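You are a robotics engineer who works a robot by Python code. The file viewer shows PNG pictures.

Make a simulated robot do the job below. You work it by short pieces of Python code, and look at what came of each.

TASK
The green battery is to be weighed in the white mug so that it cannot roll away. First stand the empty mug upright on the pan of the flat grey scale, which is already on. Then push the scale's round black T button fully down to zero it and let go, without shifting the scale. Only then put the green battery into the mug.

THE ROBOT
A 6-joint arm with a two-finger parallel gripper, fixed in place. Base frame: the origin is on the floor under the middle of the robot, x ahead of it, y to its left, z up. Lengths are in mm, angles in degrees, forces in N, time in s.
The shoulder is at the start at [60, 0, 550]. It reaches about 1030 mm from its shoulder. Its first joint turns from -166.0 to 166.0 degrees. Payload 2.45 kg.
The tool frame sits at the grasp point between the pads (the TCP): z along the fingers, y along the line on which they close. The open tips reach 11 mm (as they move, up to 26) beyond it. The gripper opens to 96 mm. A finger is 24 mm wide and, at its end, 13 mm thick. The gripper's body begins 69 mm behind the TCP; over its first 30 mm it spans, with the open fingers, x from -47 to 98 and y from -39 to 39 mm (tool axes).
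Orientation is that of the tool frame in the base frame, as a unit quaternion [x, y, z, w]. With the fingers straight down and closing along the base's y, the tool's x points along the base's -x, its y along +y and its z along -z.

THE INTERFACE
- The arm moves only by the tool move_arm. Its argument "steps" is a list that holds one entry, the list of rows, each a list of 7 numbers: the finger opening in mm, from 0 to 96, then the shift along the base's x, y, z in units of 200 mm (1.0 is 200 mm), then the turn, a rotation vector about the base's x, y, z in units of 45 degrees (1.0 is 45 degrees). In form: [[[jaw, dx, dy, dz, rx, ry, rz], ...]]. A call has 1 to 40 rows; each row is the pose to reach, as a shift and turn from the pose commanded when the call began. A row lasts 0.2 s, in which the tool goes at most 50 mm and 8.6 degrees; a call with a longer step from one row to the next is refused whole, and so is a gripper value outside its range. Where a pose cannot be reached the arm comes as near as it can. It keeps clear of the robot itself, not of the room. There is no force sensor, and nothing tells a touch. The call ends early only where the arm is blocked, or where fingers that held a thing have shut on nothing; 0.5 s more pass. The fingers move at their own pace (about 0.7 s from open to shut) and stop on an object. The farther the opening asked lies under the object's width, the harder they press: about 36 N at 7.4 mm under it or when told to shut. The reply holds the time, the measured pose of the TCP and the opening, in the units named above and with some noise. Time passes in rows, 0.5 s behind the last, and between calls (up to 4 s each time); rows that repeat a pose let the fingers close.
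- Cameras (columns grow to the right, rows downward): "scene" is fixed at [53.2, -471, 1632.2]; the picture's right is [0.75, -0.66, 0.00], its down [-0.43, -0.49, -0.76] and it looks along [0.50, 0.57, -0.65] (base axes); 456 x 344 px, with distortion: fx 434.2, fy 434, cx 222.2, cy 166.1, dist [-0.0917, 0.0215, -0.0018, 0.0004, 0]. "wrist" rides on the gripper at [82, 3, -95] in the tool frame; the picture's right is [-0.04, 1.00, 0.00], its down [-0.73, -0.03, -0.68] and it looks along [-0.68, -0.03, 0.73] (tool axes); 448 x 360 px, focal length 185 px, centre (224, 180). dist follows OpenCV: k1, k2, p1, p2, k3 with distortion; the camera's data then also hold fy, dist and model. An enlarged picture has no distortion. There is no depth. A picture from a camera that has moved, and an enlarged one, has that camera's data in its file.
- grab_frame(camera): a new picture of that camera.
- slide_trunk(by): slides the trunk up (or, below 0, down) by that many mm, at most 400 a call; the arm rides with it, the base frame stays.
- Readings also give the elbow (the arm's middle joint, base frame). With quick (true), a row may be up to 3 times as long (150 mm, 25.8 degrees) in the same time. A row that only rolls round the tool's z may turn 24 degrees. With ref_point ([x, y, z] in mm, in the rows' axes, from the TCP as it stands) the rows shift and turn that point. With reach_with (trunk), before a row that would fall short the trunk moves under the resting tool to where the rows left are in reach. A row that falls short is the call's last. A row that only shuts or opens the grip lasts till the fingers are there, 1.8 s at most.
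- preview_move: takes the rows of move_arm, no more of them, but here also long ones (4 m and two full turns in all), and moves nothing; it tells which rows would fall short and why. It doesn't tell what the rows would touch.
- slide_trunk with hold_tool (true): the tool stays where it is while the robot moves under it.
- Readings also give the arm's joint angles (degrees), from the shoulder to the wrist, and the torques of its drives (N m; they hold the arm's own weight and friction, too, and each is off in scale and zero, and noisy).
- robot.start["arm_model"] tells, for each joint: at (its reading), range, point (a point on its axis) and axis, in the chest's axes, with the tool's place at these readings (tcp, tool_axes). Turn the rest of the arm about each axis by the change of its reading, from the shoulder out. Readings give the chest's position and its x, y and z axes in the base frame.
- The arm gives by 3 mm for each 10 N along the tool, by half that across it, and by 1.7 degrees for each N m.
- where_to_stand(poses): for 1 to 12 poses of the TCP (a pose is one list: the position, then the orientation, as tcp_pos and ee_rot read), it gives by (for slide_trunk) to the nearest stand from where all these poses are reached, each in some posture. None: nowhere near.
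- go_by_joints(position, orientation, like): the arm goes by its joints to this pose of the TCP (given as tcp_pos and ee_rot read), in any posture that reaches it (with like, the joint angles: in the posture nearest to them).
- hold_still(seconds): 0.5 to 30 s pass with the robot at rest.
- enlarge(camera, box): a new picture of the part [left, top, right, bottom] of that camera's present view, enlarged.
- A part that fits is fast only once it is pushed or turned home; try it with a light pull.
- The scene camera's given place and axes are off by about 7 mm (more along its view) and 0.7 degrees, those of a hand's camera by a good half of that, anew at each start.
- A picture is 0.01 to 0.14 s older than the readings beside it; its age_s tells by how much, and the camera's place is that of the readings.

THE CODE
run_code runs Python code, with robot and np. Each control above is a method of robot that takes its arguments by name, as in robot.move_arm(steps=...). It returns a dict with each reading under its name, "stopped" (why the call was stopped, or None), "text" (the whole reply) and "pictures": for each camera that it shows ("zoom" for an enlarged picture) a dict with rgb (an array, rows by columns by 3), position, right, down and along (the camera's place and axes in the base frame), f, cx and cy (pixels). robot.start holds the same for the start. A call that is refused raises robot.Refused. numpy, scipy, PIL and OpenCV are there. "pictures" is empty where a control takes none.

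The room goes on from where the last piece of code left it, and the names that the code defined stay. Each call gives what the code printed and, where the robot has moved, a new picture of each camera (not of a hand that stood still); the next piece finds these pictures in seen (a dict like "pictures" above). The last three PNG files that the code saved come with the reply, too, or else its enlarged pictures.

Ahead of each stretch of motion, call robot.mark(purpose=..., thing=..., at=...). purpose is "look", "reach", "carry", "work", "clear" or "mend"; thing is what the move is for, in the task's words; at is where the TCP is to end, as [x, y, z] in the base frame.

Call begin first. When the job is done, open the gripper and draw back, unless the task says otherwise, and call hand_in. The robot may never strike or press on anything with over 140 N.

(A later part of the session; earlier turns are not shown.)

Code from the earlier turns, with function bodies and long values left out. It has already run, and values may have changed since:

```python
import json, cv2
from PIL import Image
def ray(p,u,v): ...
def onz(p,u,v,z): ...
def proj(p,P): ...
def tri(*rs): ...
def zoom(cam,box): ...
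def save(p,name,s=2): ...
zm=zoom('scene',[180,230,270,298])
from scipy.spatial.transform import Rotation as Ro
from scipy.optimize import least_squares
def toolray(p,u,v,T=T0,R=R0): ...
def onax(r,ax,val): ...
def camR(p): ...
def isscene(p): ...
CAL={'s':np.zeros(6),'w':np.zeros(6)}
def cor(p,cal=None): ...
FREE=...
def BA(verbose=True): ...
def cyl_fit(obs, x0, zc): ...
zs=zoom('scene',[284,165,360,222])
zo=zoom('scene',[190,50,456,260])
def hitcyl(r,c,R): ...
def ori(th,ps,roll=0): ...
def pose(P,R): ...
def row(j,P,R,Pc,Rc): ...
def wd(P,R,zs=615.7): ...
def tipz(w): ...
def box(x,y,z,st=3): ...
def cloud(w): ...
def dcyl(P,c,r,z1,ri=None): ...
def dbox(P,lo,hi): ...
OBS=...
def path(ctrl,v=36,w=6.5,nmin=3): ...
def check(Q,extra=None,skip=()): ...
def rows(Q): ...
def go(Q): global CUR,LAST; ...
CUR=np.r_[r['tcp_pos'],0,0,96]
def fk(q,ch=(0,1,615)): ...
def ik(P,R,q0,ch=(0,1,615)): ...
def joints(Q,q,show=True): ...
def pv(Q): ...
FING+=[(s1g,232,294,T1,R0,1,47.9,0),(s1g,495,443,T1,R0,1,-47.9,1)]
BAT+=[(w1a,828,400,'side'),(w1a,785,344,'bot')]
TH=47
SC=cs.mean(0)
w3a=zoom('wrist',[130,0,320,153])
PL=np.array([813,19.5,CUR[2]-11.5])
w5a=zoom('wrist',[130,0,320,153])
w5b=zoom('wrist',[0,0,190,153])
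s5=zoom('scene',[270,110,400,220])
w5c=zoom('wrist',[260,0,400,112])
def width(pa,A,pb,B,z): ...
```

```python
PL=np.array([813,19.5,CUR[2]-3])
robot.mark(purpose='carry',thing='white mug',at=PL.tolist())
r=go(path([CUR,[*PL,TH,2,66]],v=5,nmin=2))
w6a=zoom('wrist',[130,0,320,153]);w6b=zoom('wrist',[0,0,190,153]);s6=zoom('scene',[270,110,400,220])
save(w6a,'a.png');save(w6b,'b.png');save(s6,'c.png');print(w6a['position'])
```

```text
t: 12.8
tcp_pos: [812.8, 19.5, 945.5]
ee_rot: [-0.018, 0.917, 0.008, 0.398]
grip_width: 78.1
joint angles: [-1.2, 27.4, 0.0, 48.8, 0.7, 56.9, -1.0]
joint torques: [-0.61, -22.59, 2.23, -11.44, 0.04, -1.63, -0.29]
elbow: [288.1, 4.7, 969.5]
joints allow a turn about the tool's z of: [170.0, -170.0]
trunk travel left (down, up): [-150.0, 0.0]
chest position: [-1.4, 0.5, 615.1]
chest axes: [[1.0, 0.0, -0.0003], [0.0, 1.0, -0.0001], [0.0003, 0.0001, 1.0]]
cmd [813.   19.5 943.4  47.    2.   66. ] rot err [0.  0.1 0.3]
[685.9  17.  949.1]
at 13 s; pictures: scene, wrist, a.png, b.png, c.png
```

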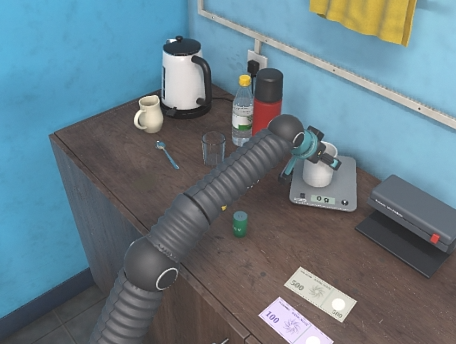

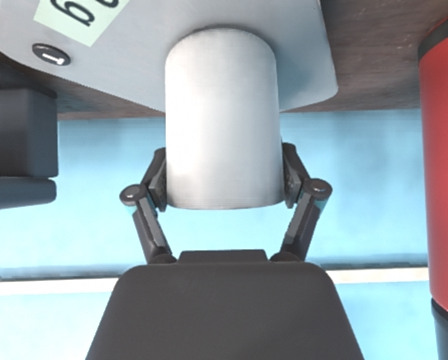

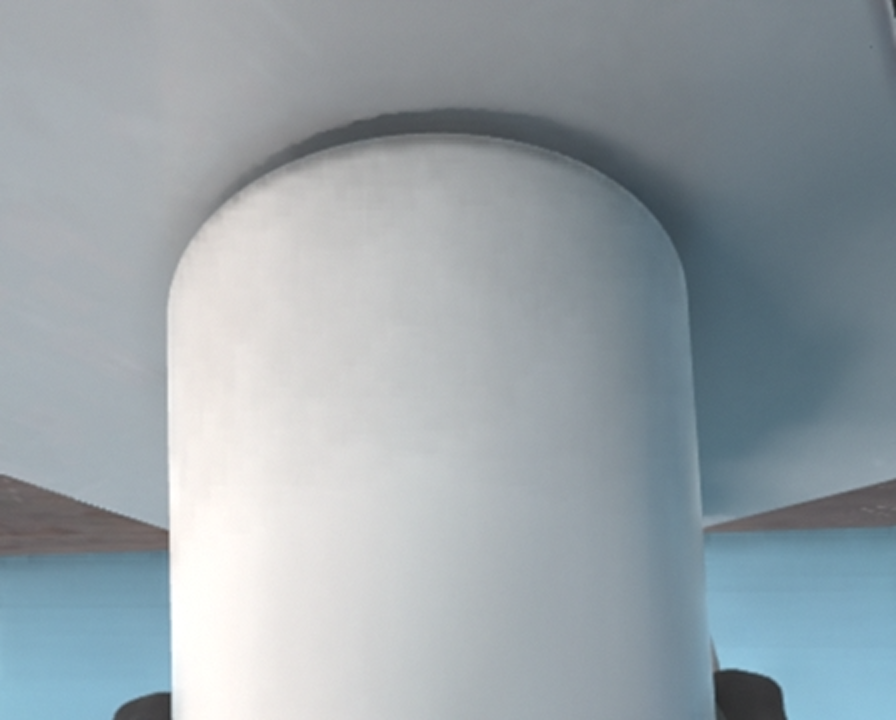

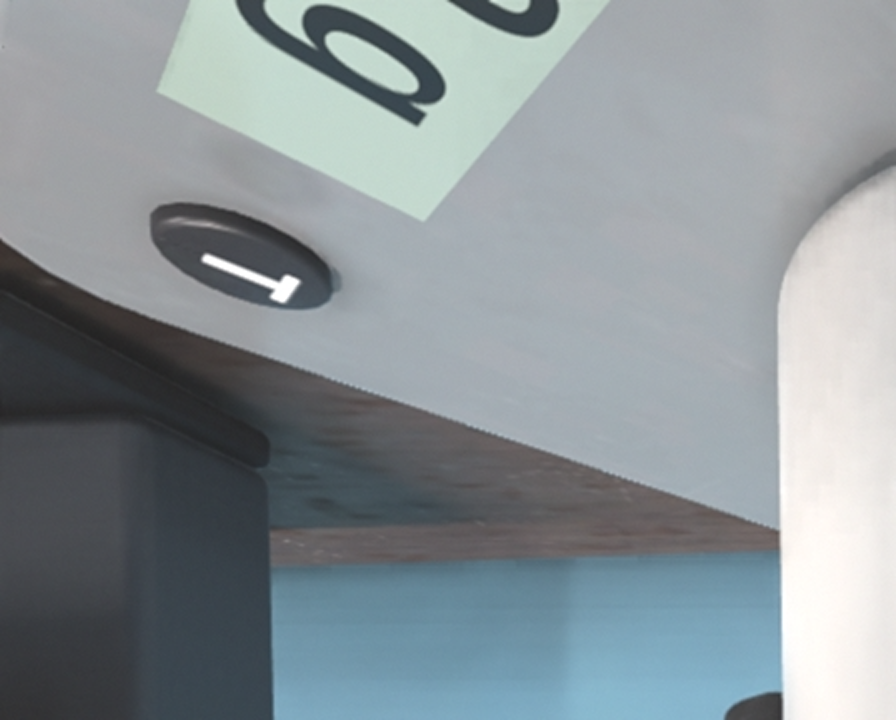

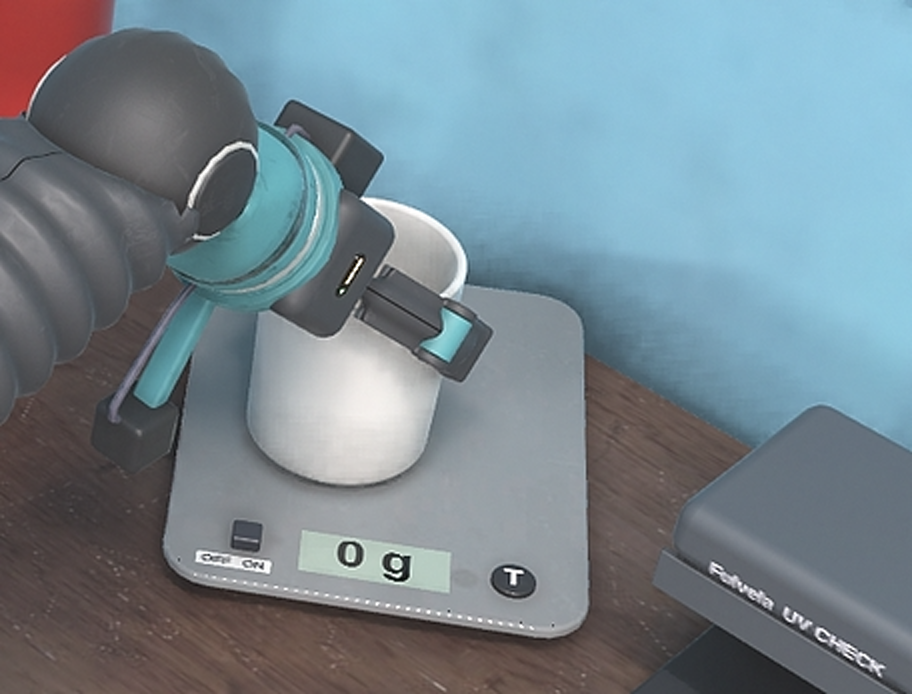

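```python
PL=np.array([812.5,19.5,CUR[2]-4])
robot.mark(purpose='carry',thing='white mug',at=PL.tolist())
r=go(path([CUR,[*PL,TH,2,66]],v=5,nmin=2))
w7a=zoom('wrist',[130,0,320,153]);w7b=zoom('wrist',[0,0,190,153]);s7=zoom('scene',[270,110,400,220])
save(w7a,'a.png');save(w7b,'b.png');save(s7,'c.png');print(w7a['position'])
```

```text
t: 13.4
tcp_pos: [810.6, 18.9, 943.4]
ee_rot: [-0.017, 0.917, 0.008, 0.398]
grip_width: 78.1
joint angles: [-1.2, 26.9, 0.0, 50.0, 0.9, 56.1, -0.9]
joint torques: [-0.37, -19.24, 2.24, -10.09, -0.1, -0.63, -0.44]
elbow: [284.1, 2.8, 967.0]
joints allow a turn about the tool's z of: [170.0, -170.0]
trunk travel left (down, up): [-150.0, 0.0]
chest position: [-1.6, 0.5, 615.2]
chest axes: [[1.0, 0.0, 0.0], [0.0, 1.0, -0.0001], [0.0, 0.0001, 1.0]]
cmd [812.5  19.5 939.4  47.    2.   66. ] rot err [0.1 0.1 0.2]
[683.9  18.4 947.9]
at 13 s; pictures: scene, wrist, a.png, b.png, c.png
```

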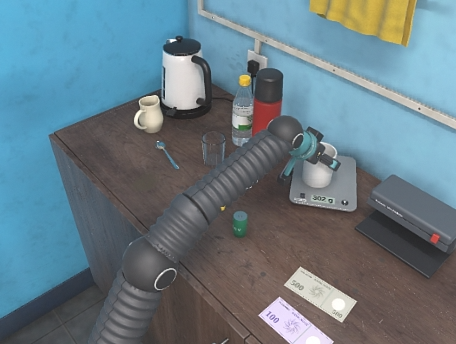

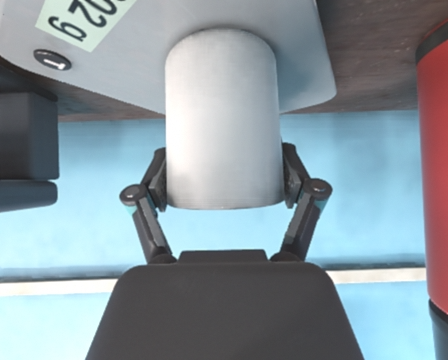

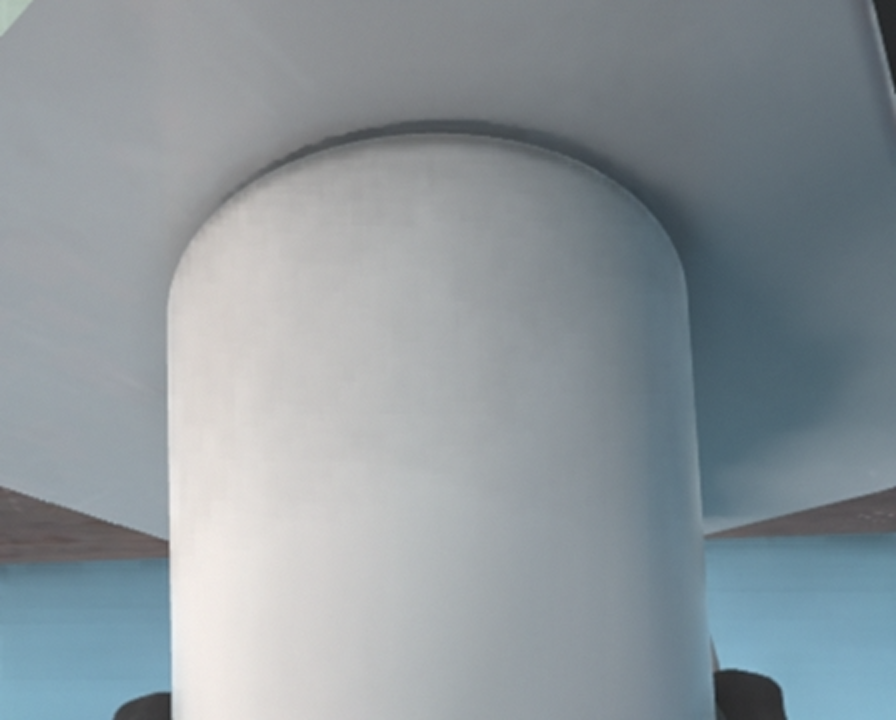

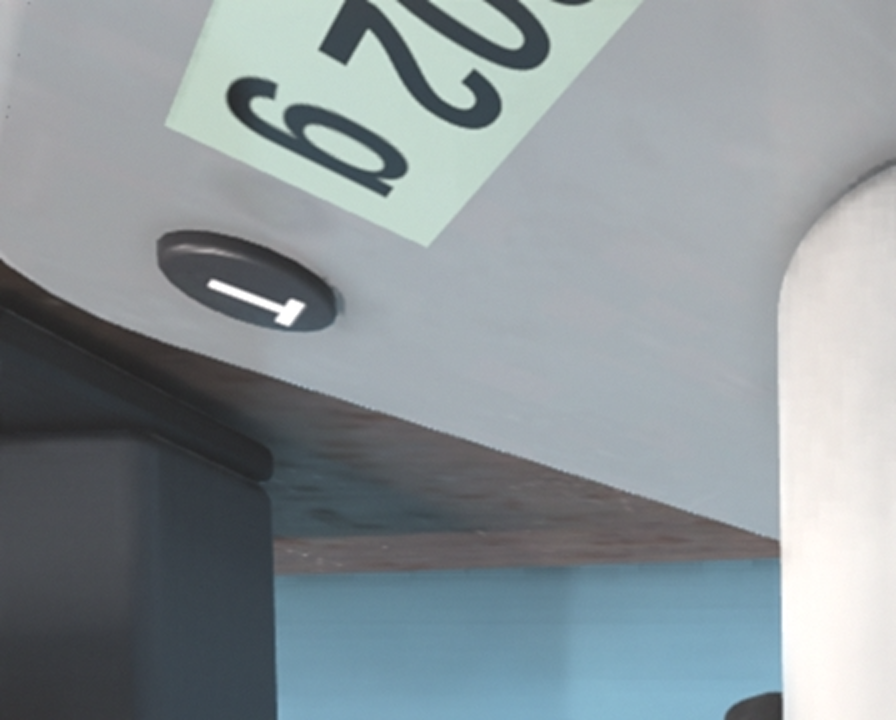

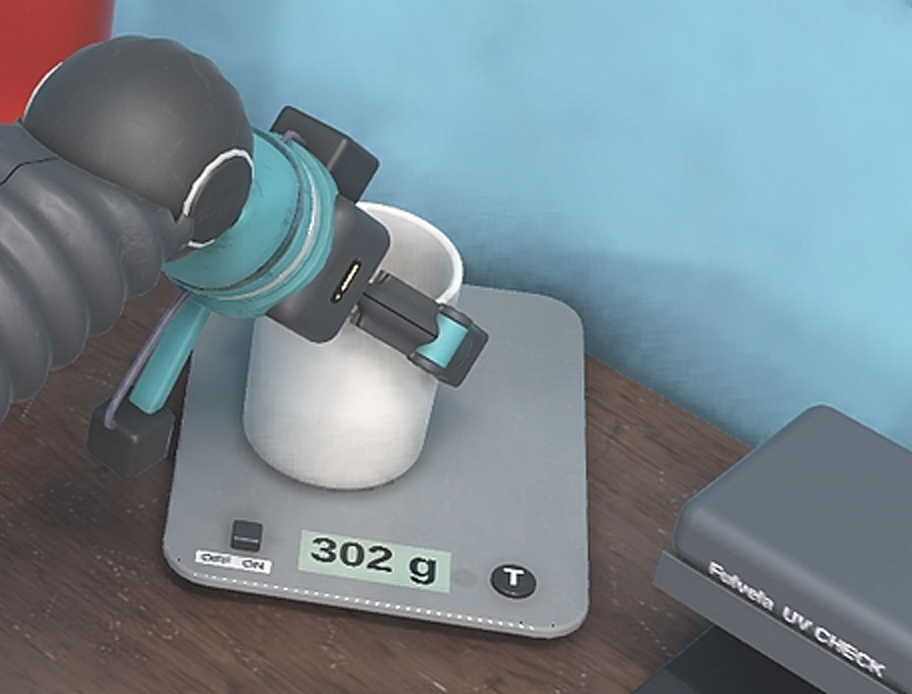

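```python
T7=np.array(r['tcp_pos'])
FREE['dBR'][1].append((w7b,428,247));FREE['dFR'][1].append((w7b,164,125));FREE['T'][1].append((w7b,247,289));FREE['Ttop'][1].append((w7b,290,312))
PAN=['dFL','dFR','dBL','dBR','lab','sspot','hex']
def BA(verbose=True):
    names=list(FREE)
    P0=[tri(*[ray(cor(p),u/2,v/2) for p,u,v in FREE[n][1]])[0] for n in names]
    x0=np.r_[CAL['s'],CAL['w'],850,11.5,11,-31,868,np.ravel(P0)]
    def f(x):
        cal={'s':x[:6],'w':x[6:12]};zc,hx,zt,zp,zpan=x[12:17];r=[]
        r+=list(x[:6]/[5,5,8,.5,.5,.5])+list(x[6:12]/[3,3,4,.3,.3,.3])+[(hx-11.5)/.5,(zt-11)/.7,(zpan-zc-17.7)/.7]
        def res(p,u,v,P,sg):
            o,d=ray(cor(p,cal),u/2,v/2);e=P-o;L=e@d;e=e-L*d
            return list(e/np.hypot(sg,1.5*L/p['f']))
        for i,n in enumerate(names):
            P=x[17+3*i:20+3*i]
            if FREE[n][0]: r.append((P[2]-zc)/.2)
            if n in PAN: r.append((P[2]-zpan)/.2)
            for p,u,v in FREE[n][1]: r+=res(p,u,v,P,.7)
        for p,u,v,T,R,sx,y,l in FING:
            r+=res(p,u,v,T+R.apply([sx*hx,y,zp if l else zt]),1.5)
        return np.array(r)
    o=least_squares(f,x0);x=o.x;CAL['s']=x[:6];CAL['w']=x[6:12]
    PT={n:x[17+3*i:20+3*i] for i,n in enumerate(names)}
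    print('cost',o.cost,'scene',np.round(x[:6],2).tolist(),'wrist',np.round(x[6:12],2).tolist(),x[12:17],PT['T'],PT['Ttop'])
    return x[12],x[16],PT
ZC,ZP,PT=BA()
mc=np.array([811.5,19.3]);MZ=ZP+98;HA=48
OBS['scale']=lambda P:dbox((P-[*SC,0])@Ro.from_euler('z',37.5,degrees=True).as_matrix(),[-112,-87,0],[112,87,ZP])
PT_=np.array([*PT['T'][:2],ZP+3]);RP=ori(28,-6)
PRESS=PT_-RP.apply([9,0,25.5]);print(PRESS)
A=np.r_[PRESS+[0,0,16],28,-6,0]
Q=path([[*CUR[:5],96],[778,18,975,47,2,96],[745,16,1008,46,2,96],[745,-40,1000,38,-3,40],[778,-82,960,31,-6,0],A],v=30,w=6)
Q=np.vstack([[*CUR[:5],96],Q])
check(Q);print(pv(Q))
for q in Q: print(q,round(OBS['mug'](ori(q[3],q[4]).apply(cloud(q[5]))+q[:3])),round(OBS['mug'](ori(q[3],q[4]).apply(cloud(96))+q[:3])),round(OBS['uv'](ori(q[3],q[4]).apply(cloud(96))+q[:3])))
print(tri(ray(cor(w7b),265/2,480/2),ray(cor(zo),640/2,470/2)))
```

```text
cost 26.035531368344152 scene [-3.16, 0.32, 4.77, 0.64, -0.13, -0.34] wrist [0.27, 2.74, -6.11, 0.14, -0.4, 0.42] [851.3  11.7  10.4 -33.1 870. ] [792.2 -85.7 871.7] [795.5 -83.1 873. ]
[788.2 -85.2 899.8]
13 rows {'mug': (7.3, 0), 'handle': (14.2, 0), 'bat': (102.9, 3), 'counter': (40.6, 12), 'thermos': (80.2, 0), 'uv': (21.9, 12), 'wall': (114.3, 0), 'scale': (17.6, 12)} reach 803
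every row is in reach
[812.5  19.5 939.4  47.    2.   96. ] 7 7 81
[809.3  19.4 942.7  47.    2.   96. ] 7 7 81
[800.3  18.9 952.   47.    2.   96. ] 7 7 82
[786.7  18.1 965.9  46.9   2.   95.8] 8 8 87
[769.5  15.8 983.1  46.4   1.9  94.3] 17 18 86
[751.4   4.6 999.9  44.5   1.   84.3] 26 33 84
[748.  -23.3 999.3  40.3  -1.4  56.9] 14 27 64
[756.5 -48.3 986.9  36.5  -3.5  32.4] 9 11 37
[767.9 -66.7 969.7  33.3  -4.9  15. ] 29 -2 11
[777.4 -77.7 950.2  30.9  -5.6   5.1] 42 -1 -7
[783.7 -83.  932.6  29.3  -5.9   1.1] 44 3 -13
[787.1 -84.8 920.3  28.3  -6.    0.1] 39 3 -16
[788.2 -85.2 915.8  28.   -6.    0. ] 37 3 -17
(array([ 867.7, -139.3,  876.9]), [np.float64(14.00508666414248), np.float64(14.005086664142578)])
at 13 s; pictures: scene, wrist
```

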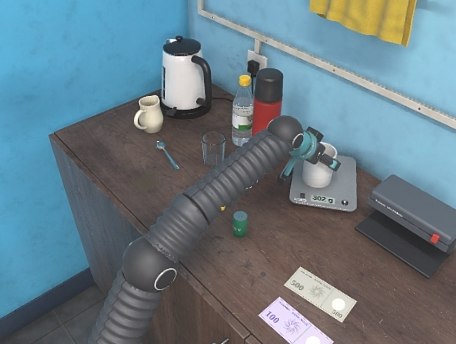

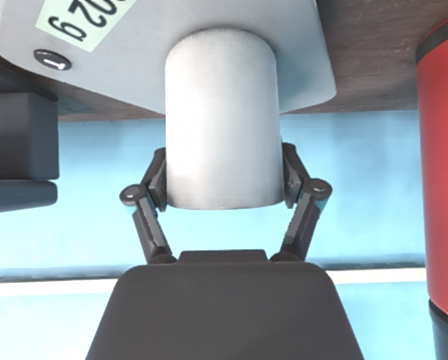

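```python
RP=ori(30,-6);PRESS=PT_-RP.apply([9,0,25.5]);A=np.r_[PRESS+[0,0,15],30,-6,0]
Qa=np.vstack([[*CUR[:5],96],path([[*CUR[:5],96],[775,18,968,47,2,96],[735,16,985,46,2,96]],v=28)])
Qb=path([Qa[-1],[722,-30,985,41,-2,0],[735,-82,962,33,-6,0],[780,-85,940,30,-6,0],A],v=26,w=6);Qb[:,5]=0
check(Qa);check(Qb);print(pv(np.vstack([Qa,Qb])))
for q in Qb: print(q,[round(min(OBS[n](ori(q[3],q[4]).apply(cloud(w))+q[:3]) for n in('mug','uv'))) for w in(96,60,30,0)])
```

```text
6 rows {'mug': (7.3, 0), 'handle': (14.2, 0), 'bat': (81.8, 5), 'counter': (67.8, 0), 'thermos': (80.2, 0), 'uv': (81.4, 1), 'wall': (114.3, 0), 'scale': (44.7, 0)} reach 758
10 rows {'mug': (13.2, 0), 'handle': (80.6, 0), 'bat': (81.1, 1), 'counter': (39.5, 9), 'thermos': (136.4, 0), 'uv': (22.5, 9), 'wall': (133.3, 9), 'scale': (16.5, 9)} reach 795
every row is in reach
[733.8  11.6 985.   45.5   1.6   0. ] [39, 20, 13, 13]
[731.   -0.5 984.5  44.1   0.6   0. ] [35, 18, 14, 16]
[728.4 -18.6 982.5  42.   -1.    0. ] [30, 18, 17, 22]
[728.9 -40.2 977.4  39.1  -2.7   0. ] [25, 19, 24, 34]
[736.1 -61.3 968.2  35.8  -4.4   0. ] [18, 22, 32, 45]
[751.1 -75.9 956.3  32.9  -5.4   0. ] [12, 14, 25, 39]
[768.  -82.6 943.6  31.1  -5.9   0. ] [1, 2, 17, 32]
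[780.1 -84.7 930.   30.2  -6.    0. ] [-10, 0, 11, 26]
[785.8 -85.1 919.   30.   -6.    0. ] [-15, -3, 11, 23]
[787.3 -85.1 914.6  30.   -6.    0. ] [-17, -3, 11, 22]
at 13 s; pictures: scene, wrist
```

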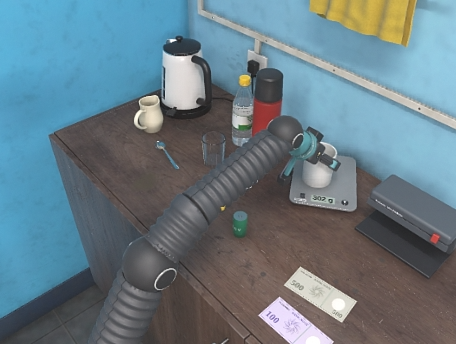

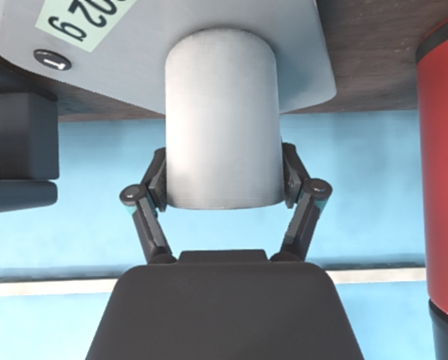

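```python
robot.mark(purpose='clear',thing='white mug',at=Qa[-1][:3].tolist())
r=go(Qa)
if r['stopped'] is None:
    robot.mark(purpose='reach',thing="scale's round black T button",at=PRESS.tolist())
    r=go(Qb)
T8=np.array(r['tcp_pos']);R8=Ro.from_quat(r['ee_rot'])
w8a=zoom('wrist',[175,95,275,175]);w8b=zoom('wrist',[200,60,448,300]);s8=zoom('scene',[295,160,371,217])
save(w8a,'a.png');save(w8b,'b.png');save(s8,'c.png');print(w8a['position'])
```

```text
t: 15.5
tcp_pos: [733.1, 15.8, 987.7]
ee_rot: [-0.016, 0.919, 0.007, 0.393]
grip_width: 96.1
joint angles: [-1.1, 15.8, 0.0, 59.6, 0.8, 58.3, -1.1]
joint torques: [-0.96, -16.22, 2.51, -10.99, -0.08, -0.91, -0.22]
elbow: [213.8, 4.6, 1002.7]
joints allow a turn about the tool's z of: [170.0, -170.0]
trunk travel left (down, up): [-150.0, 0.0]
chest position: [-1.5, 0.5, 615.1]
chest axes: [[1.0, 0.0, -0.0001], [0.0, 1.0, -0.0001], [0.0001, 0.0001, 1.0]]
cmd [735.  16. 985.  46.   2.  96.] rot err [ 0.  -0.3  0. ]
t: 18.1
tcp_pos: [785.7, -86.2, 915.9]
ee_rot: [0.051, 0.965, -0.014, 0.258]
grip_width: 0.0
joint angles: [6.9, 36.3, 0.0, 31.7, 0.5, 82.0, -0.9]
joint torques: [-0.46, -22.32, 2.39, -9.37, 0.0, -0.73, -0.29]
elbow: [339.8, -35.6, 924.9]
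joints allow a turn about the tool's z of: [170.0, -170.0]
trunk travel left (down, up): [-150.0, 0.0]
chest position: [-1.5, 0.5, 615.1]
chest axes: [[1.0, 0.0, -0.0001], [0.0, 1.0, 0.0], [0.0001, 0.0, 1.0]]
cmd [787.3 -85.1 914.6  30.   -6.    0. ] rot err [-0.   0.1 -0.1]
[666.1 -70.2 955.9]
at 18 s; pictures: scene, wrist, a.png, b.png, c.png
```

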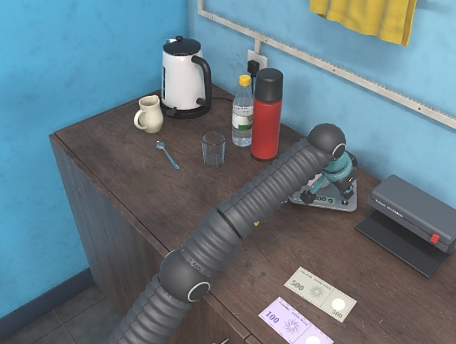

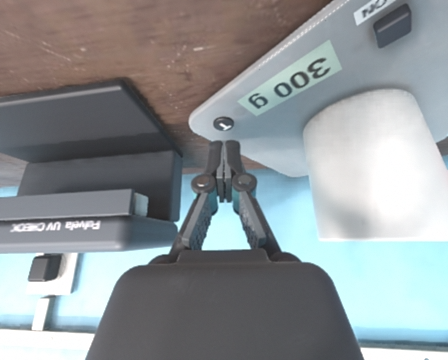

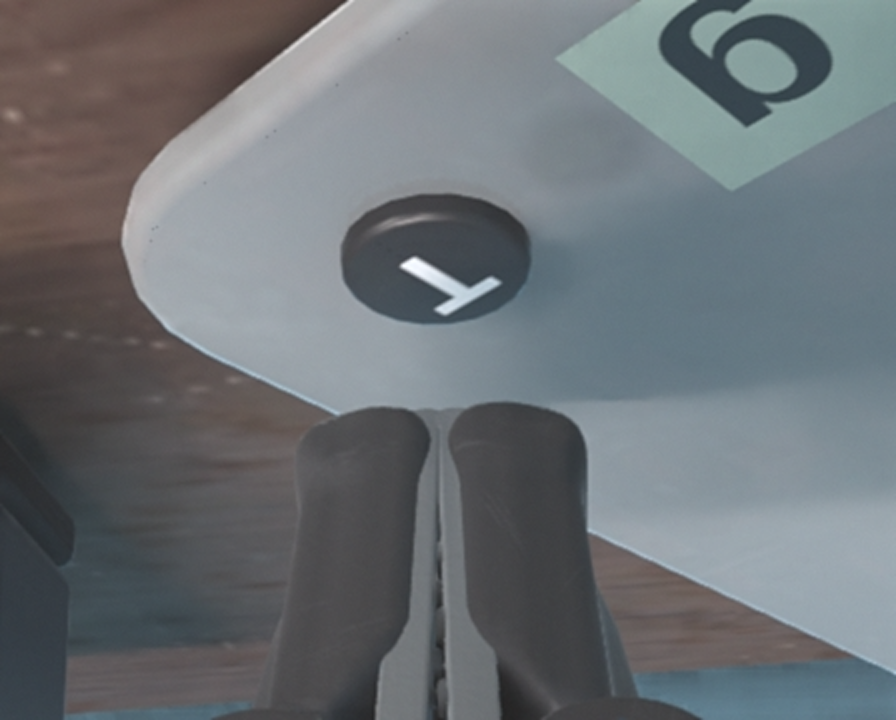

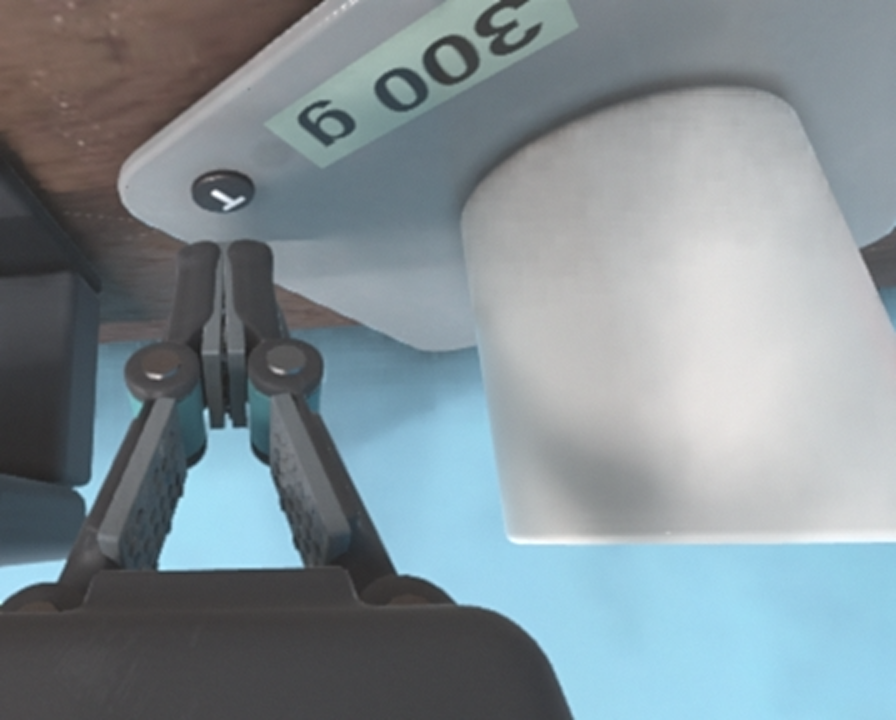

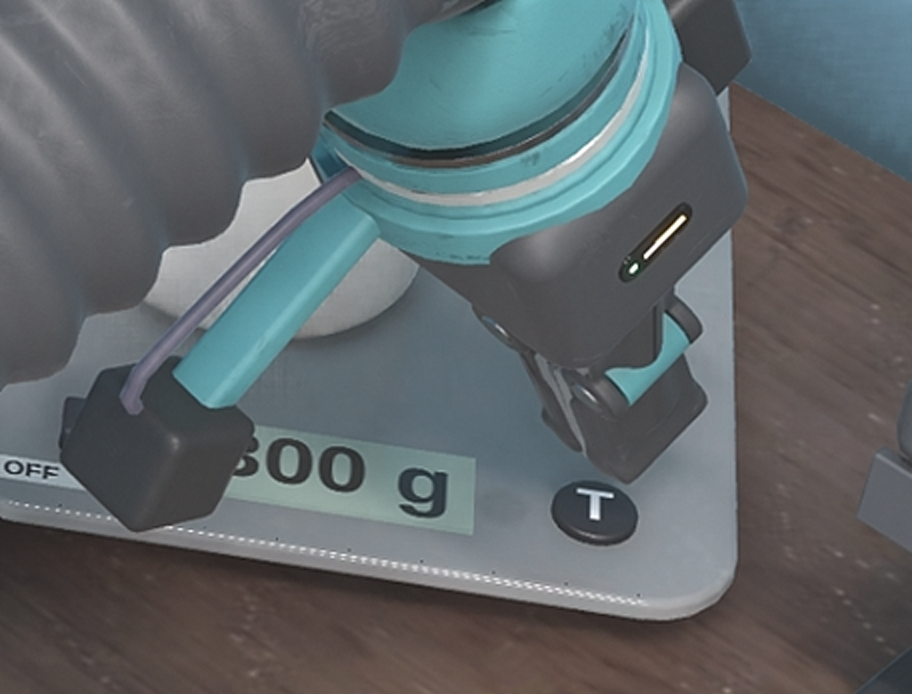

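```python
def t2(a,b): return tri(ray(cor(a[0]),a[1]/2,a[2]/2),ray(cor(b[0]),b[1]/2,b[2]/2))
B=t2((w8a,435,266),(s8,595,509));Tp=t2((w8a,438,410),(s8,581,452));print(B,Tp,B[0]-Tp[0])
print('Ttop',t2((w8a,468,296),(s8,595,492)),'dBR',t2((w8a,731,191),(s8,476,458)),'dFR',t2((w8a,555,59),(s8,473,536)))
print('tip by model',T8+R8.apply([11.5,0,25]))
for uv in((341,258),(530,258),(435,324),(435,213)): print(onz(cor(w8a),uv[0]/2,uv[1]/2,B[0][2]))
print(onz(cor(w8a),435/2,194/2,B[0][2]-2.5))
print('rim z',[ (lambda o,d:o[2]+d[2]*140)(*ray(cor(w8b),u/2,543/2)) for u in (520,700,890)])
```

```text
(array([790.7, -86.4, 872.7]), [np.float64(0.5719360701807016), np.float64(0.571936070180653)]) (array([781.9, -85. , 892.9]), [np.float64(1.1692939967738993), np.float64(1.16929399677402)]) [  8.8  -1.5 -20.3]
Ttop (array([793.8, -83.9, 874. ]), [np.float64(0.44802882360887863), np.float64(0.44802882360908985)]) dBR (array([784.9, -60. , 872.2]), [np.float64(0.3767948838391945), np.float64(0.3767948838394145)]) dFR (array([766.3, -73.7, 871.7]), [np.float64(0.03236480546057032), np.float64(0.03236480546048072)])
tip by model [788.2 -86.5 888.5]
[787.  -94.7 872.7]
[790.2 -78.  872.7]
[799.2 -88.  872.7]
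[782.1 -85.4 872.7]
[782.9 -85.5 870.2]
rim z [np.float64(963.8621374874667), np.float64(964.255476006934), np.float64(964.4374781773864)]
at 18 s; pictures: none, as the robot has not moved
```

```python
p1=t2((w8b,157,362),(s8,585,395));p2=t2((w8b,286,358),(s8,495,326));print(p1,p2)
pm=(p1[0]+p2[0])/2;print(pm,'model',T8+R8.apply([12.5,0,-18.8]),'tip',pm+R8.apply([-1,0,44]))
print('tool',R8.inv().apply(pm-T8))
o,d=ray(cor(w8a),438/2,410/2);ot,dt=R8.inv().apply(o-T8),R8.inv().apply(d)
for xx in(11,12,13,14):
    Pt=onax((ot,dt),0,xx);P=T8+R8.apply(Pt);print(Pt,P,proj(cor(s8),P)*2)
im=cv2.resize(s8['rgb'][140:290,220:370],None,fx=6,fy=6,interpolation=2);im=np.clip((im/255.)**.7*300,0,255).astype(np.uint8);Image.fromarray(im).save('a.png')
```

```text
(array([759.1, -95. , 930.1]), [np.float64(1.3619746514159485), np.float64(1.3619746514158793)]) (array([762.5, -70.6, 929.8]), [np.float64(1.4186652126768655), np.float64(1.4186652126767514)])
[760.8 -82.8 929.9] model [765.6 -84.1 926. ] tip [783.5 -85.2 892.3]
tool [ 14.8   0.7 -24.7]
[11.   0.  26.3] [789.3 -86.6 887.6] [[604.2 464.3]]
[12.   0.1 24.7] [787.6 -86.4 888.5] [[599.2 464.1]]
[13.   0.1 23. ] [785.9 -86.1 889.5] [[594.2 463.8]]
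[14.   0.2 21.3] [784.2 -85.9 890.5] [[589.1 463.6]]
at 18 s; pictures: a.png
```

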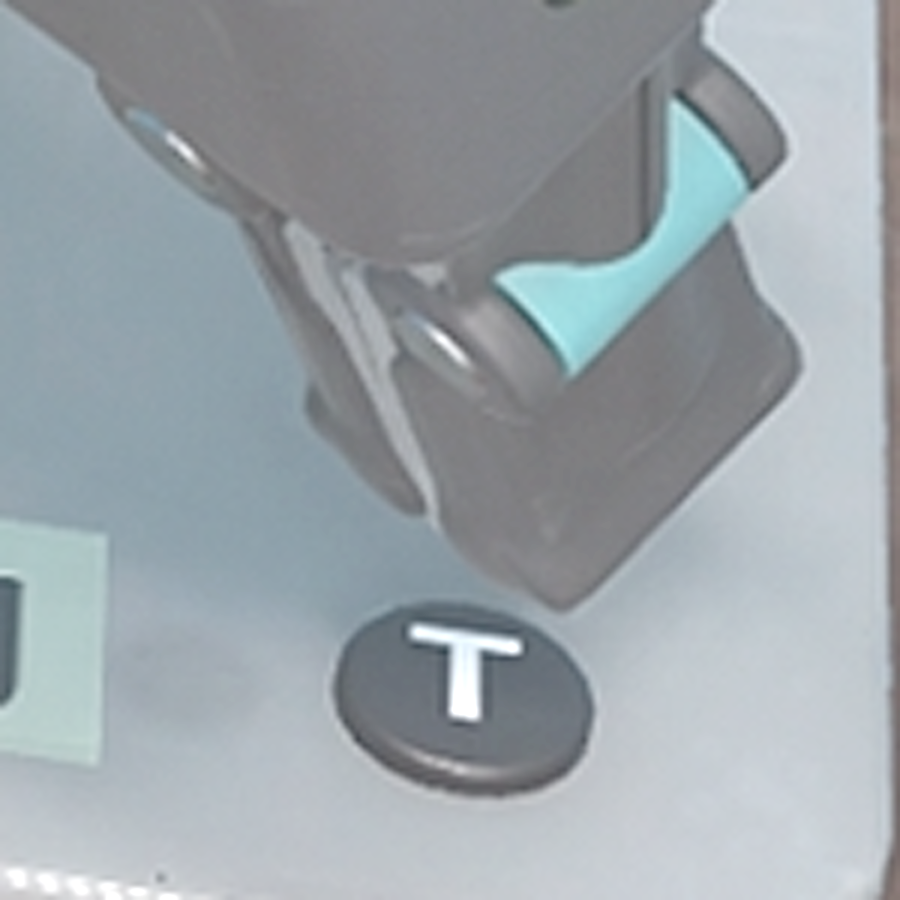

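```python
C=CUR+[7,-1,-19,0,0,0]
up=lambda h:C+[0,0,h,0,0,0]
Q=np.array([CUR+[2.5,-.3,-2,0,0,0],CUR+[6,-.9,-7,0,0,0],up(7),up(3.5),up(1),up(-1),up(-2.5),up(-3)])
robot.mark(purpose='work',thing="scale's round black T button",at=Q[-1][:3].tolist())
r=go(Q)
w9a=zoom('wrist',[175,95,275,175]);s9=zoom('scene',[295,160,371,217])
save(w9a,'a.png');save(s9,'c.png');print(w9a['position'])
```

```text
t: 19.8
tcp_pos: [792.3, -86.3, 894.8]
ee_rot: [0.05, 0.964, -0.013, 0.261]
grip_width: 0.0
joint angles: [6.9, 35.2, 0.0, 37.0, 0.4, 77.5, -0.8]
joint torques: [-0.76, -20.03, 2.52, -8.17, 0.0, 0.19, -0.34]
elbow: [330.2, -31.9, 932.8]
joints allow a turn about the tool's z of: [170.0, -170.0]
trunk travel left (down, up): [-150.0, 0.0]
chest position: [-1.6, 0.5, 615.2]
chest axes: [[1.0, 0.0, 0.0001], [0.0, 1.0, -0.0001], [-0.0001, 0.0001, 1.0]]
cmd [794.3 -86.1 892.6  30.   -6.    0. ] rot err [ 0.  -0.3  0.1]
[673.  -71.3 935.4]
at 20 s; pictures: scene, wrist, a.png, c.png
```

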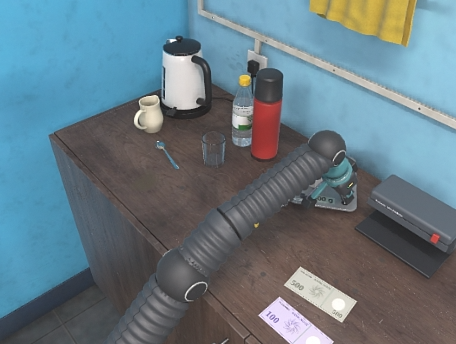

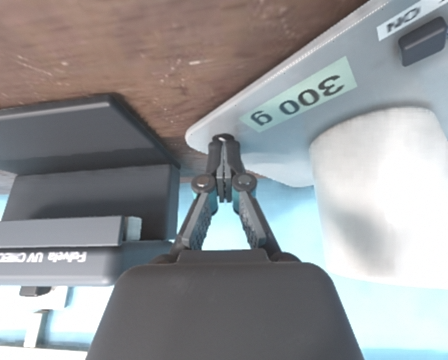

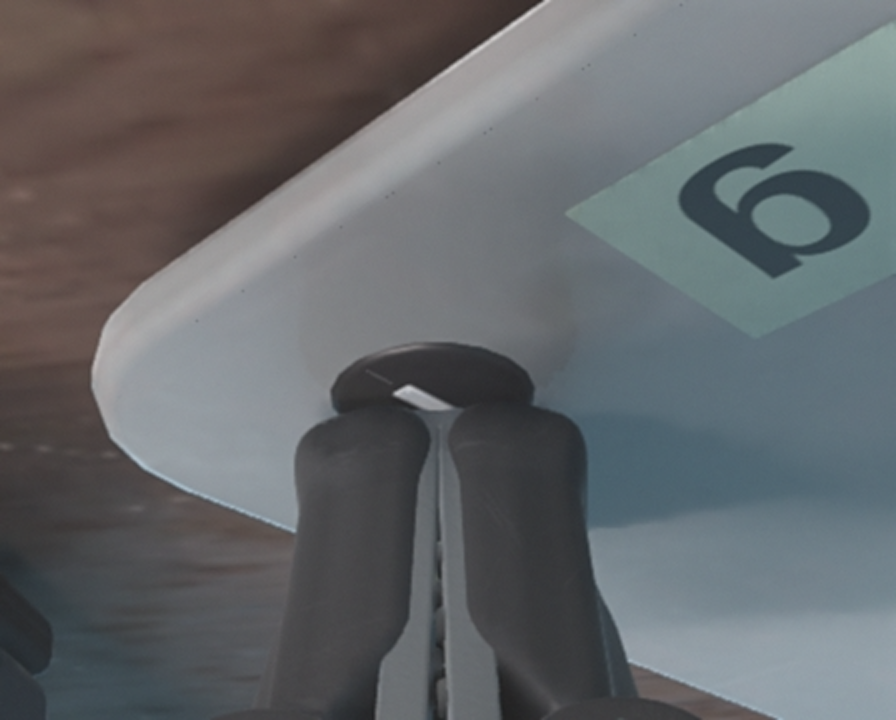

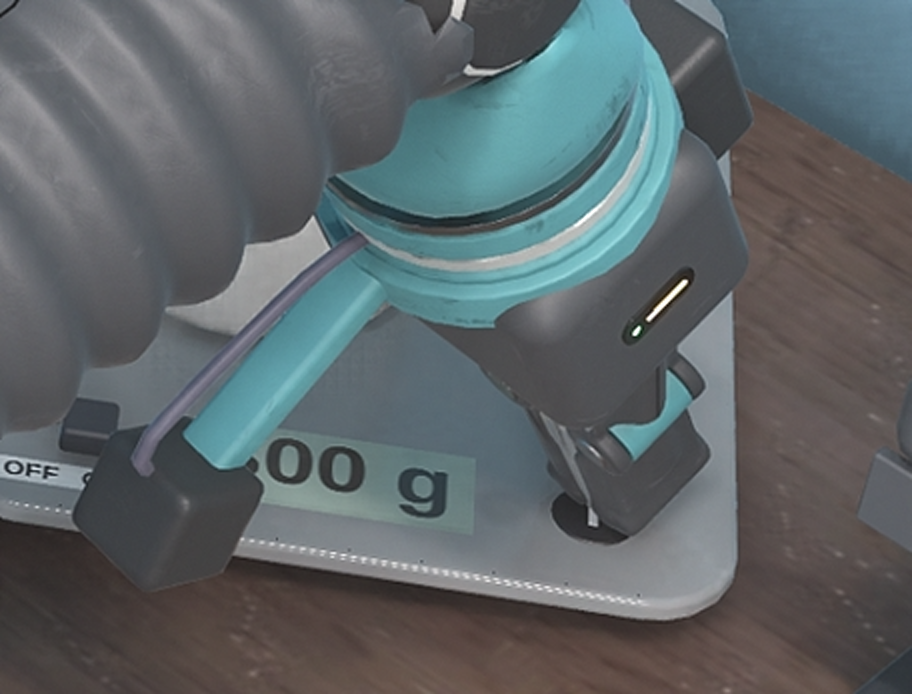

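```python
Q=np.array([up(-4),up(-4.6)])
robot.mark(purpose='work',thing="scale's round black T button",at=Q[-1][:3].tolist())
r=go(Q)
w10=zoom('wrist',[175,95,275,175]);s10=zoom('scene',[295,160,371,217])
save(w10,'a.png');save(s10,'c.png');print(w10['position'])
```

```text
t: 20.4
tcp_pos: [792.2, -86.3, 894.7]
ee_rot: [0.05, 0.963, -0.013, 0.263]
grip_width: 0.0
joint angles: [6.9, 35.0, 0.0, 37.5, 0.4, 77.1, -0.8]
joint torques: [-0.67, -18.57, 2.41, -7.5, -0.05, 0.54, -0.32]
elbow: [331.7, -33.6, 931.3]
joints allow a turn about the tool's z of: [170.0, -170.0]
trunk travel left (down, up): [-150.0, 0.0]
chest position: [-1.7, 0.5, 615.2]
chest axes: [[1.0, 0.0, 0.0002], [0.0, 1.0, -0.0001], [-0.0002, 0.0001, 1.0]]
cmd [794.3 -86.1 891.   30.   -6.    0. ] rot err [ 0.  -0.6  0.1]
[674.1 -70.1 935.4]
at 20 s; pictures: scene, wrist, a.png, c.png
```

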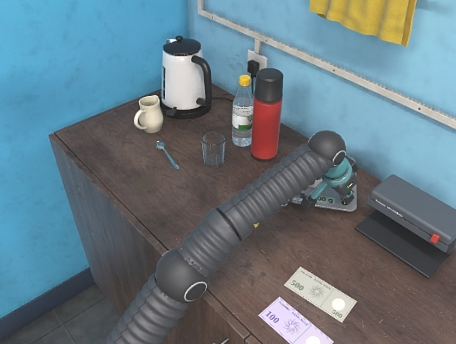

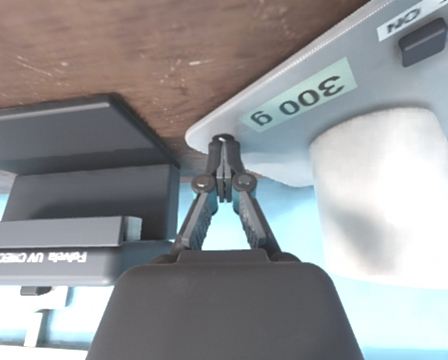

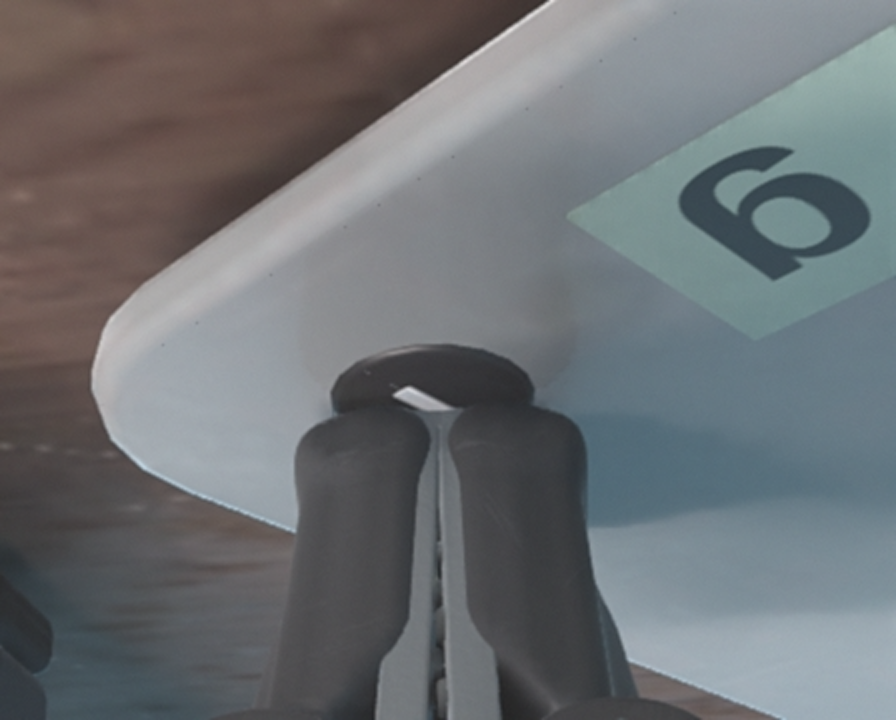

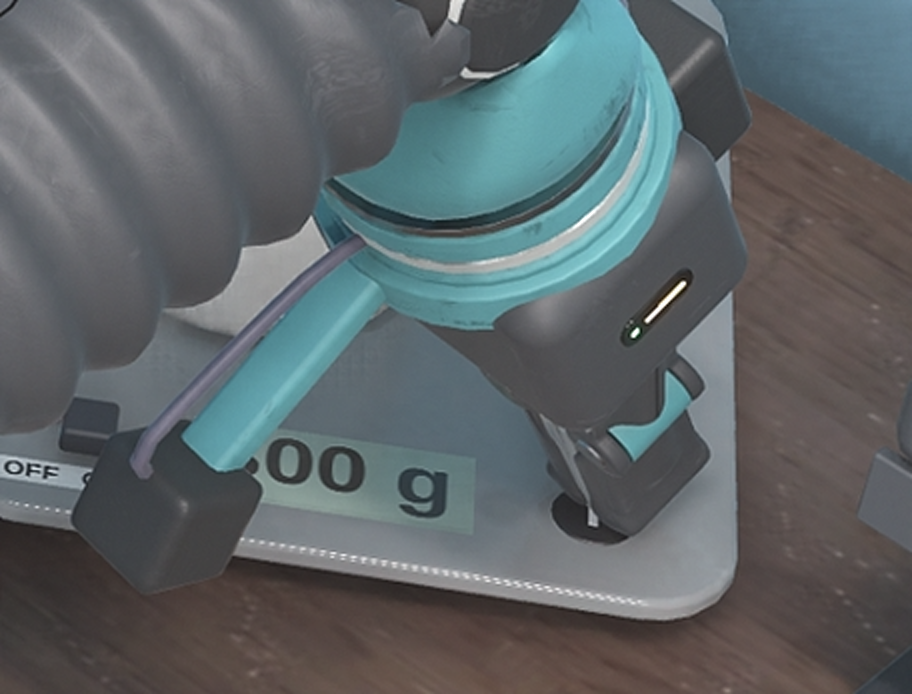

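```python
Q=path([CUR,up(8),C+[-10,1,24,1,0,0]],v=12)
robot.mark(purpose='clear',thing="scale's round black T button",at=Q[-1][:3].tolist())
r=go(Q)
w11=zoom('wrist',[200,20,448,260]);s11=zoom('scene',[295,160,371,217])
save(w11,'a.png');save(s11,'c.png')
```

```text
t: 21.6
tcp_pos: [782.9, -84.2, 921.4]
ee_rot: [0.051, 0.963, -0.013, 0.265]
grip_width: 0.0
joint angles: [6.9, 35.4, 0.0, 32.5, 0.6, 81.3, -0.8]
joint torques: [-0.78, -21.57, 2.36, -10.02, -0.05, -0.61, -0.31]
elbow: [331.6, -35.5, 931.1]
joints allow a turn about the tool's z of: [170.0, -170.0]
trunk travel left (down, up): [-150.0, 0.0]
chest position: [-1.5, 0.5, 615.1]
chest axes: [[1.0, 0.0, -0.0001], [0.0, 1.0, 0.0], [0.0001, 0.0, 1.0]]
cmd [784.3 -85.1 919.6  31.   -6.    0. ] rot err [ 0.1  0.2 -0. ]
at 22 s; pictures: scene, wrist, a.png, c.png
```

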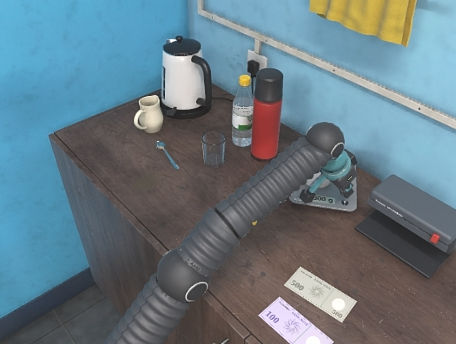

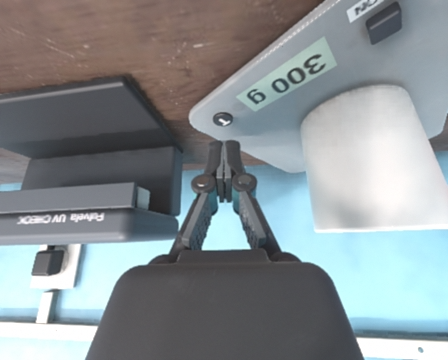

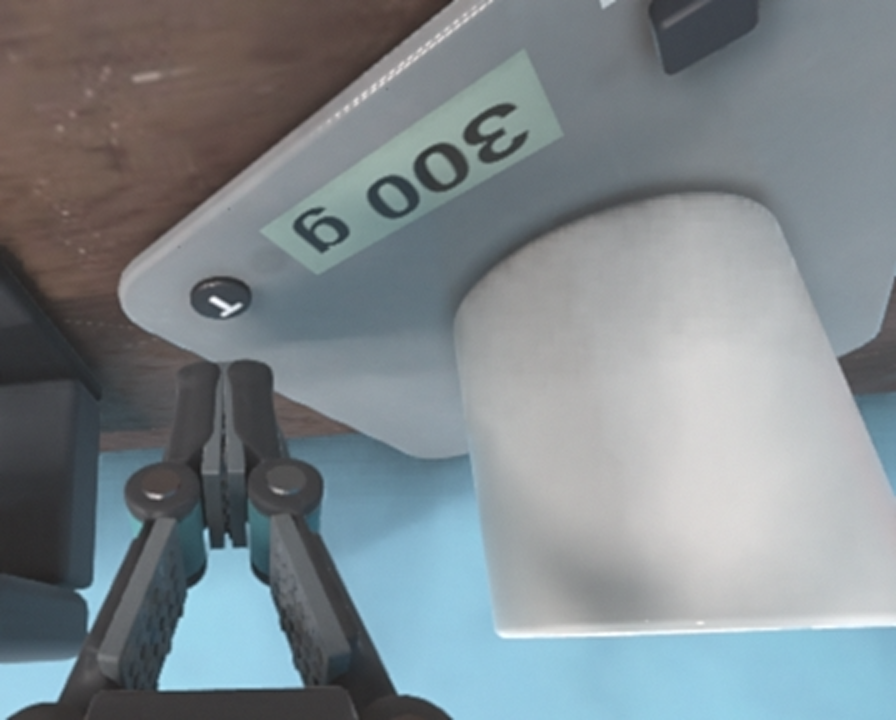

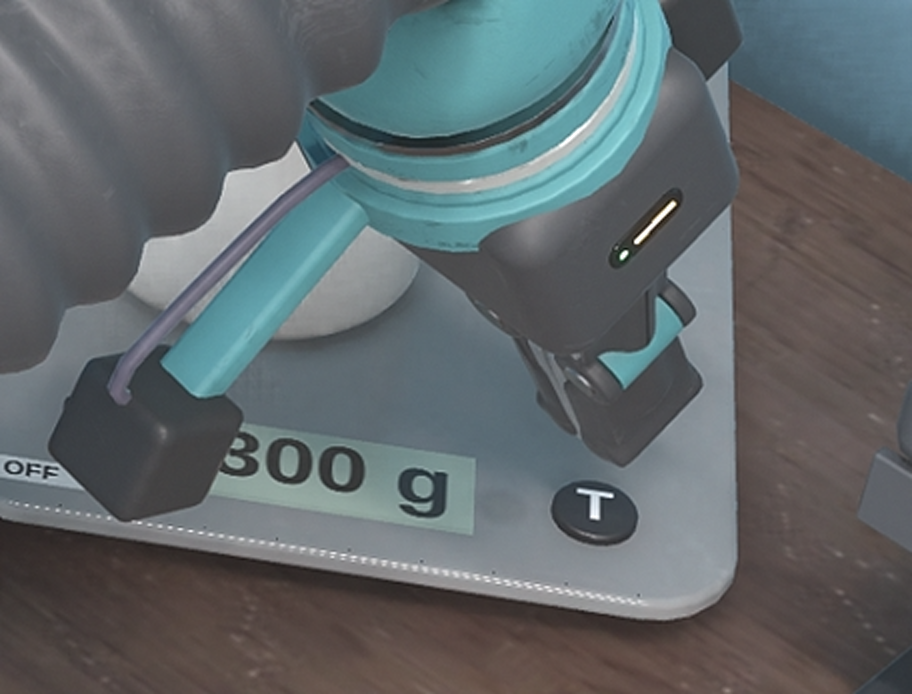

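```python
r=robot.hold_still(seconds=1.5)
s12=zoom('scene',[295,160,371,217]);save(s12,'c.png')
```

```text
at 23 s; pictures: scene, wrist, c.png
```

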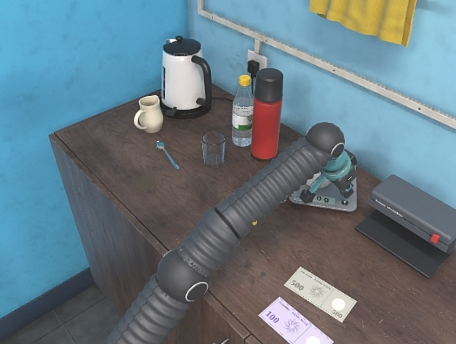

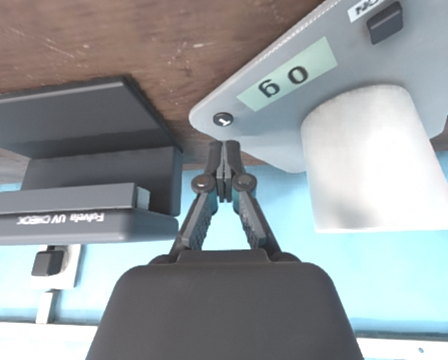

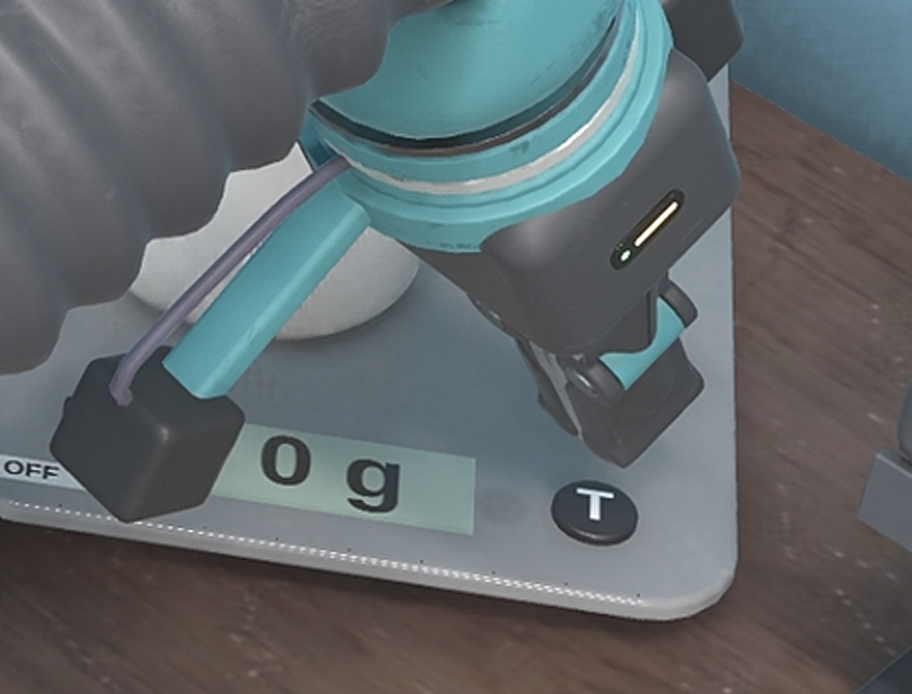

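```python
print(cyl_fit(BAT,[545,35,16,905],850.5))
M3=[(w8b,470,300,'side'),(w8b,503,510,'side'),(w8b,840,205,'side'),(w8b,885,315,'side'),(w11,465,400,'side'),(w11,492,600,'side'),(w11,810,300,'side'),(w11,880,470,'side'),(w7a,170,500,'side'),(w7a,702,500,'side')]
def circ(obs,x0):
    def f(x):
        r=[]
        for p,u,v,k in obs:
            o,d=ray(cor(p),u/2,v/2);n=np.array([-d[1],d[0]]);n/=np.linalg.norm(n);r.append(abs((x[:2]-o[:2])@n)-x[2])
        return r
    o=least_squares(f,x0);return o.x,o.fun
print(circ(M3,[811,19,40]))
# mug floor: far inner edge seen in the first zoom
o,d=ray(cor(zm),443/2,364/2);L=np.linalg.norm(np.array([420.8,-50.3])-o[:2]);print('floor',[o[2]+d[2]/np.linalg.norm(d[:2])*(L+k) for k in(28,35)])
o,d=ray(cor(zm),443/2,80/2);print('rim',o[2]+d[2]/np.linalg.norm(d[:2])*(L+37))
MZ=965.5;ZP=868
def fing(w):
    t=tipz(w);c=[]
    for sg in(1,-1):
        for dz,th in[(0,9),(1.5,11),(4,12.5),(7,12.5),(10,12.5)]+[(k,12) for k in range(12,40,2)]:
            for xx in np.linspace(-11.7,11.7,9): c+=[[xx,sg*(w/2+th),t-dz],[xx,sg*w/2,t-dz]]
    return np.array(c)
for th in(40,42,44):
    Rr=ori(th,1.5);cn=Rr.apply([11.7,0,tipz(33)])
    for h in(14,18,22,26):
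        best=max((dcyl(Rr.apply(fing(35))+[mc[0]+dx,mc[1],MZ-h]-cn,mc,39.5,MZ,35.3),dx) for dx in np.arange(-8,9,1.))
        P=np.array([mc[0]+best[1],mc[1],MZ-h])-cn
        print(th,h,np.round(best,1),round(dcyl(Rr.apply(fing(32))+P,mc,39.5,MZ,35.3),1),P,round(wd(P,Rr)))
```

```text
(array([537.6,  26.1,  16.2, 909.2]), array([ 0.3,  0.1, -0. , -0.1,  0.1,  0.2, -0.7, -0.3,  0.1]))
(array([811.2,  19.6,  39.2]), array([-0.1,  0.6,  0.3,  0.3, -0.9,  0.6, -0.5,  0.2, -0.2, -0.2]))
floor [np.float64(863.4018482979861), np.float64(854.2148394938173)]
rim 945.4269271373855
40 14 [3.1 0. ] 4.0 [803.4  19.1 979.3] 804
40 18 [1.6 0. ] 2.9 [803.4  19.1 975.3] 801
40 22 [1.1 1. ] 2.1 [804.4  19.1 971.3] 799
40 26 [0.1 2. ] 1.0 [805.4  19.1 967.3] 797
42 14 [3.1 1. ] 4.2 [803.4  19.1 979. ] 796
42 18 [1.7 0. ] 2.7 [802.4  19.1 975. ] 792
42 22 [0.7 2. ] 2.0 [804.4  19.1 971. ] 791
42 26 [-0.1  4. ] 1.1 [806.4  19.1 967. ] 790
44 14 [3.1 2. ] 4.2 [803.5  19.  978.7] 788
44 18 [1.7 2. ] 2.8 [803.5  19.  974.7] 785
44 22 [0.7 3. ] 1.6 [804.5  19.  970.7] 783
44 26 [-0.3  4. ] 0.2 [805.5  19.  966.7] 781
at 23 s; pictures: none, as the robot has not moved
```

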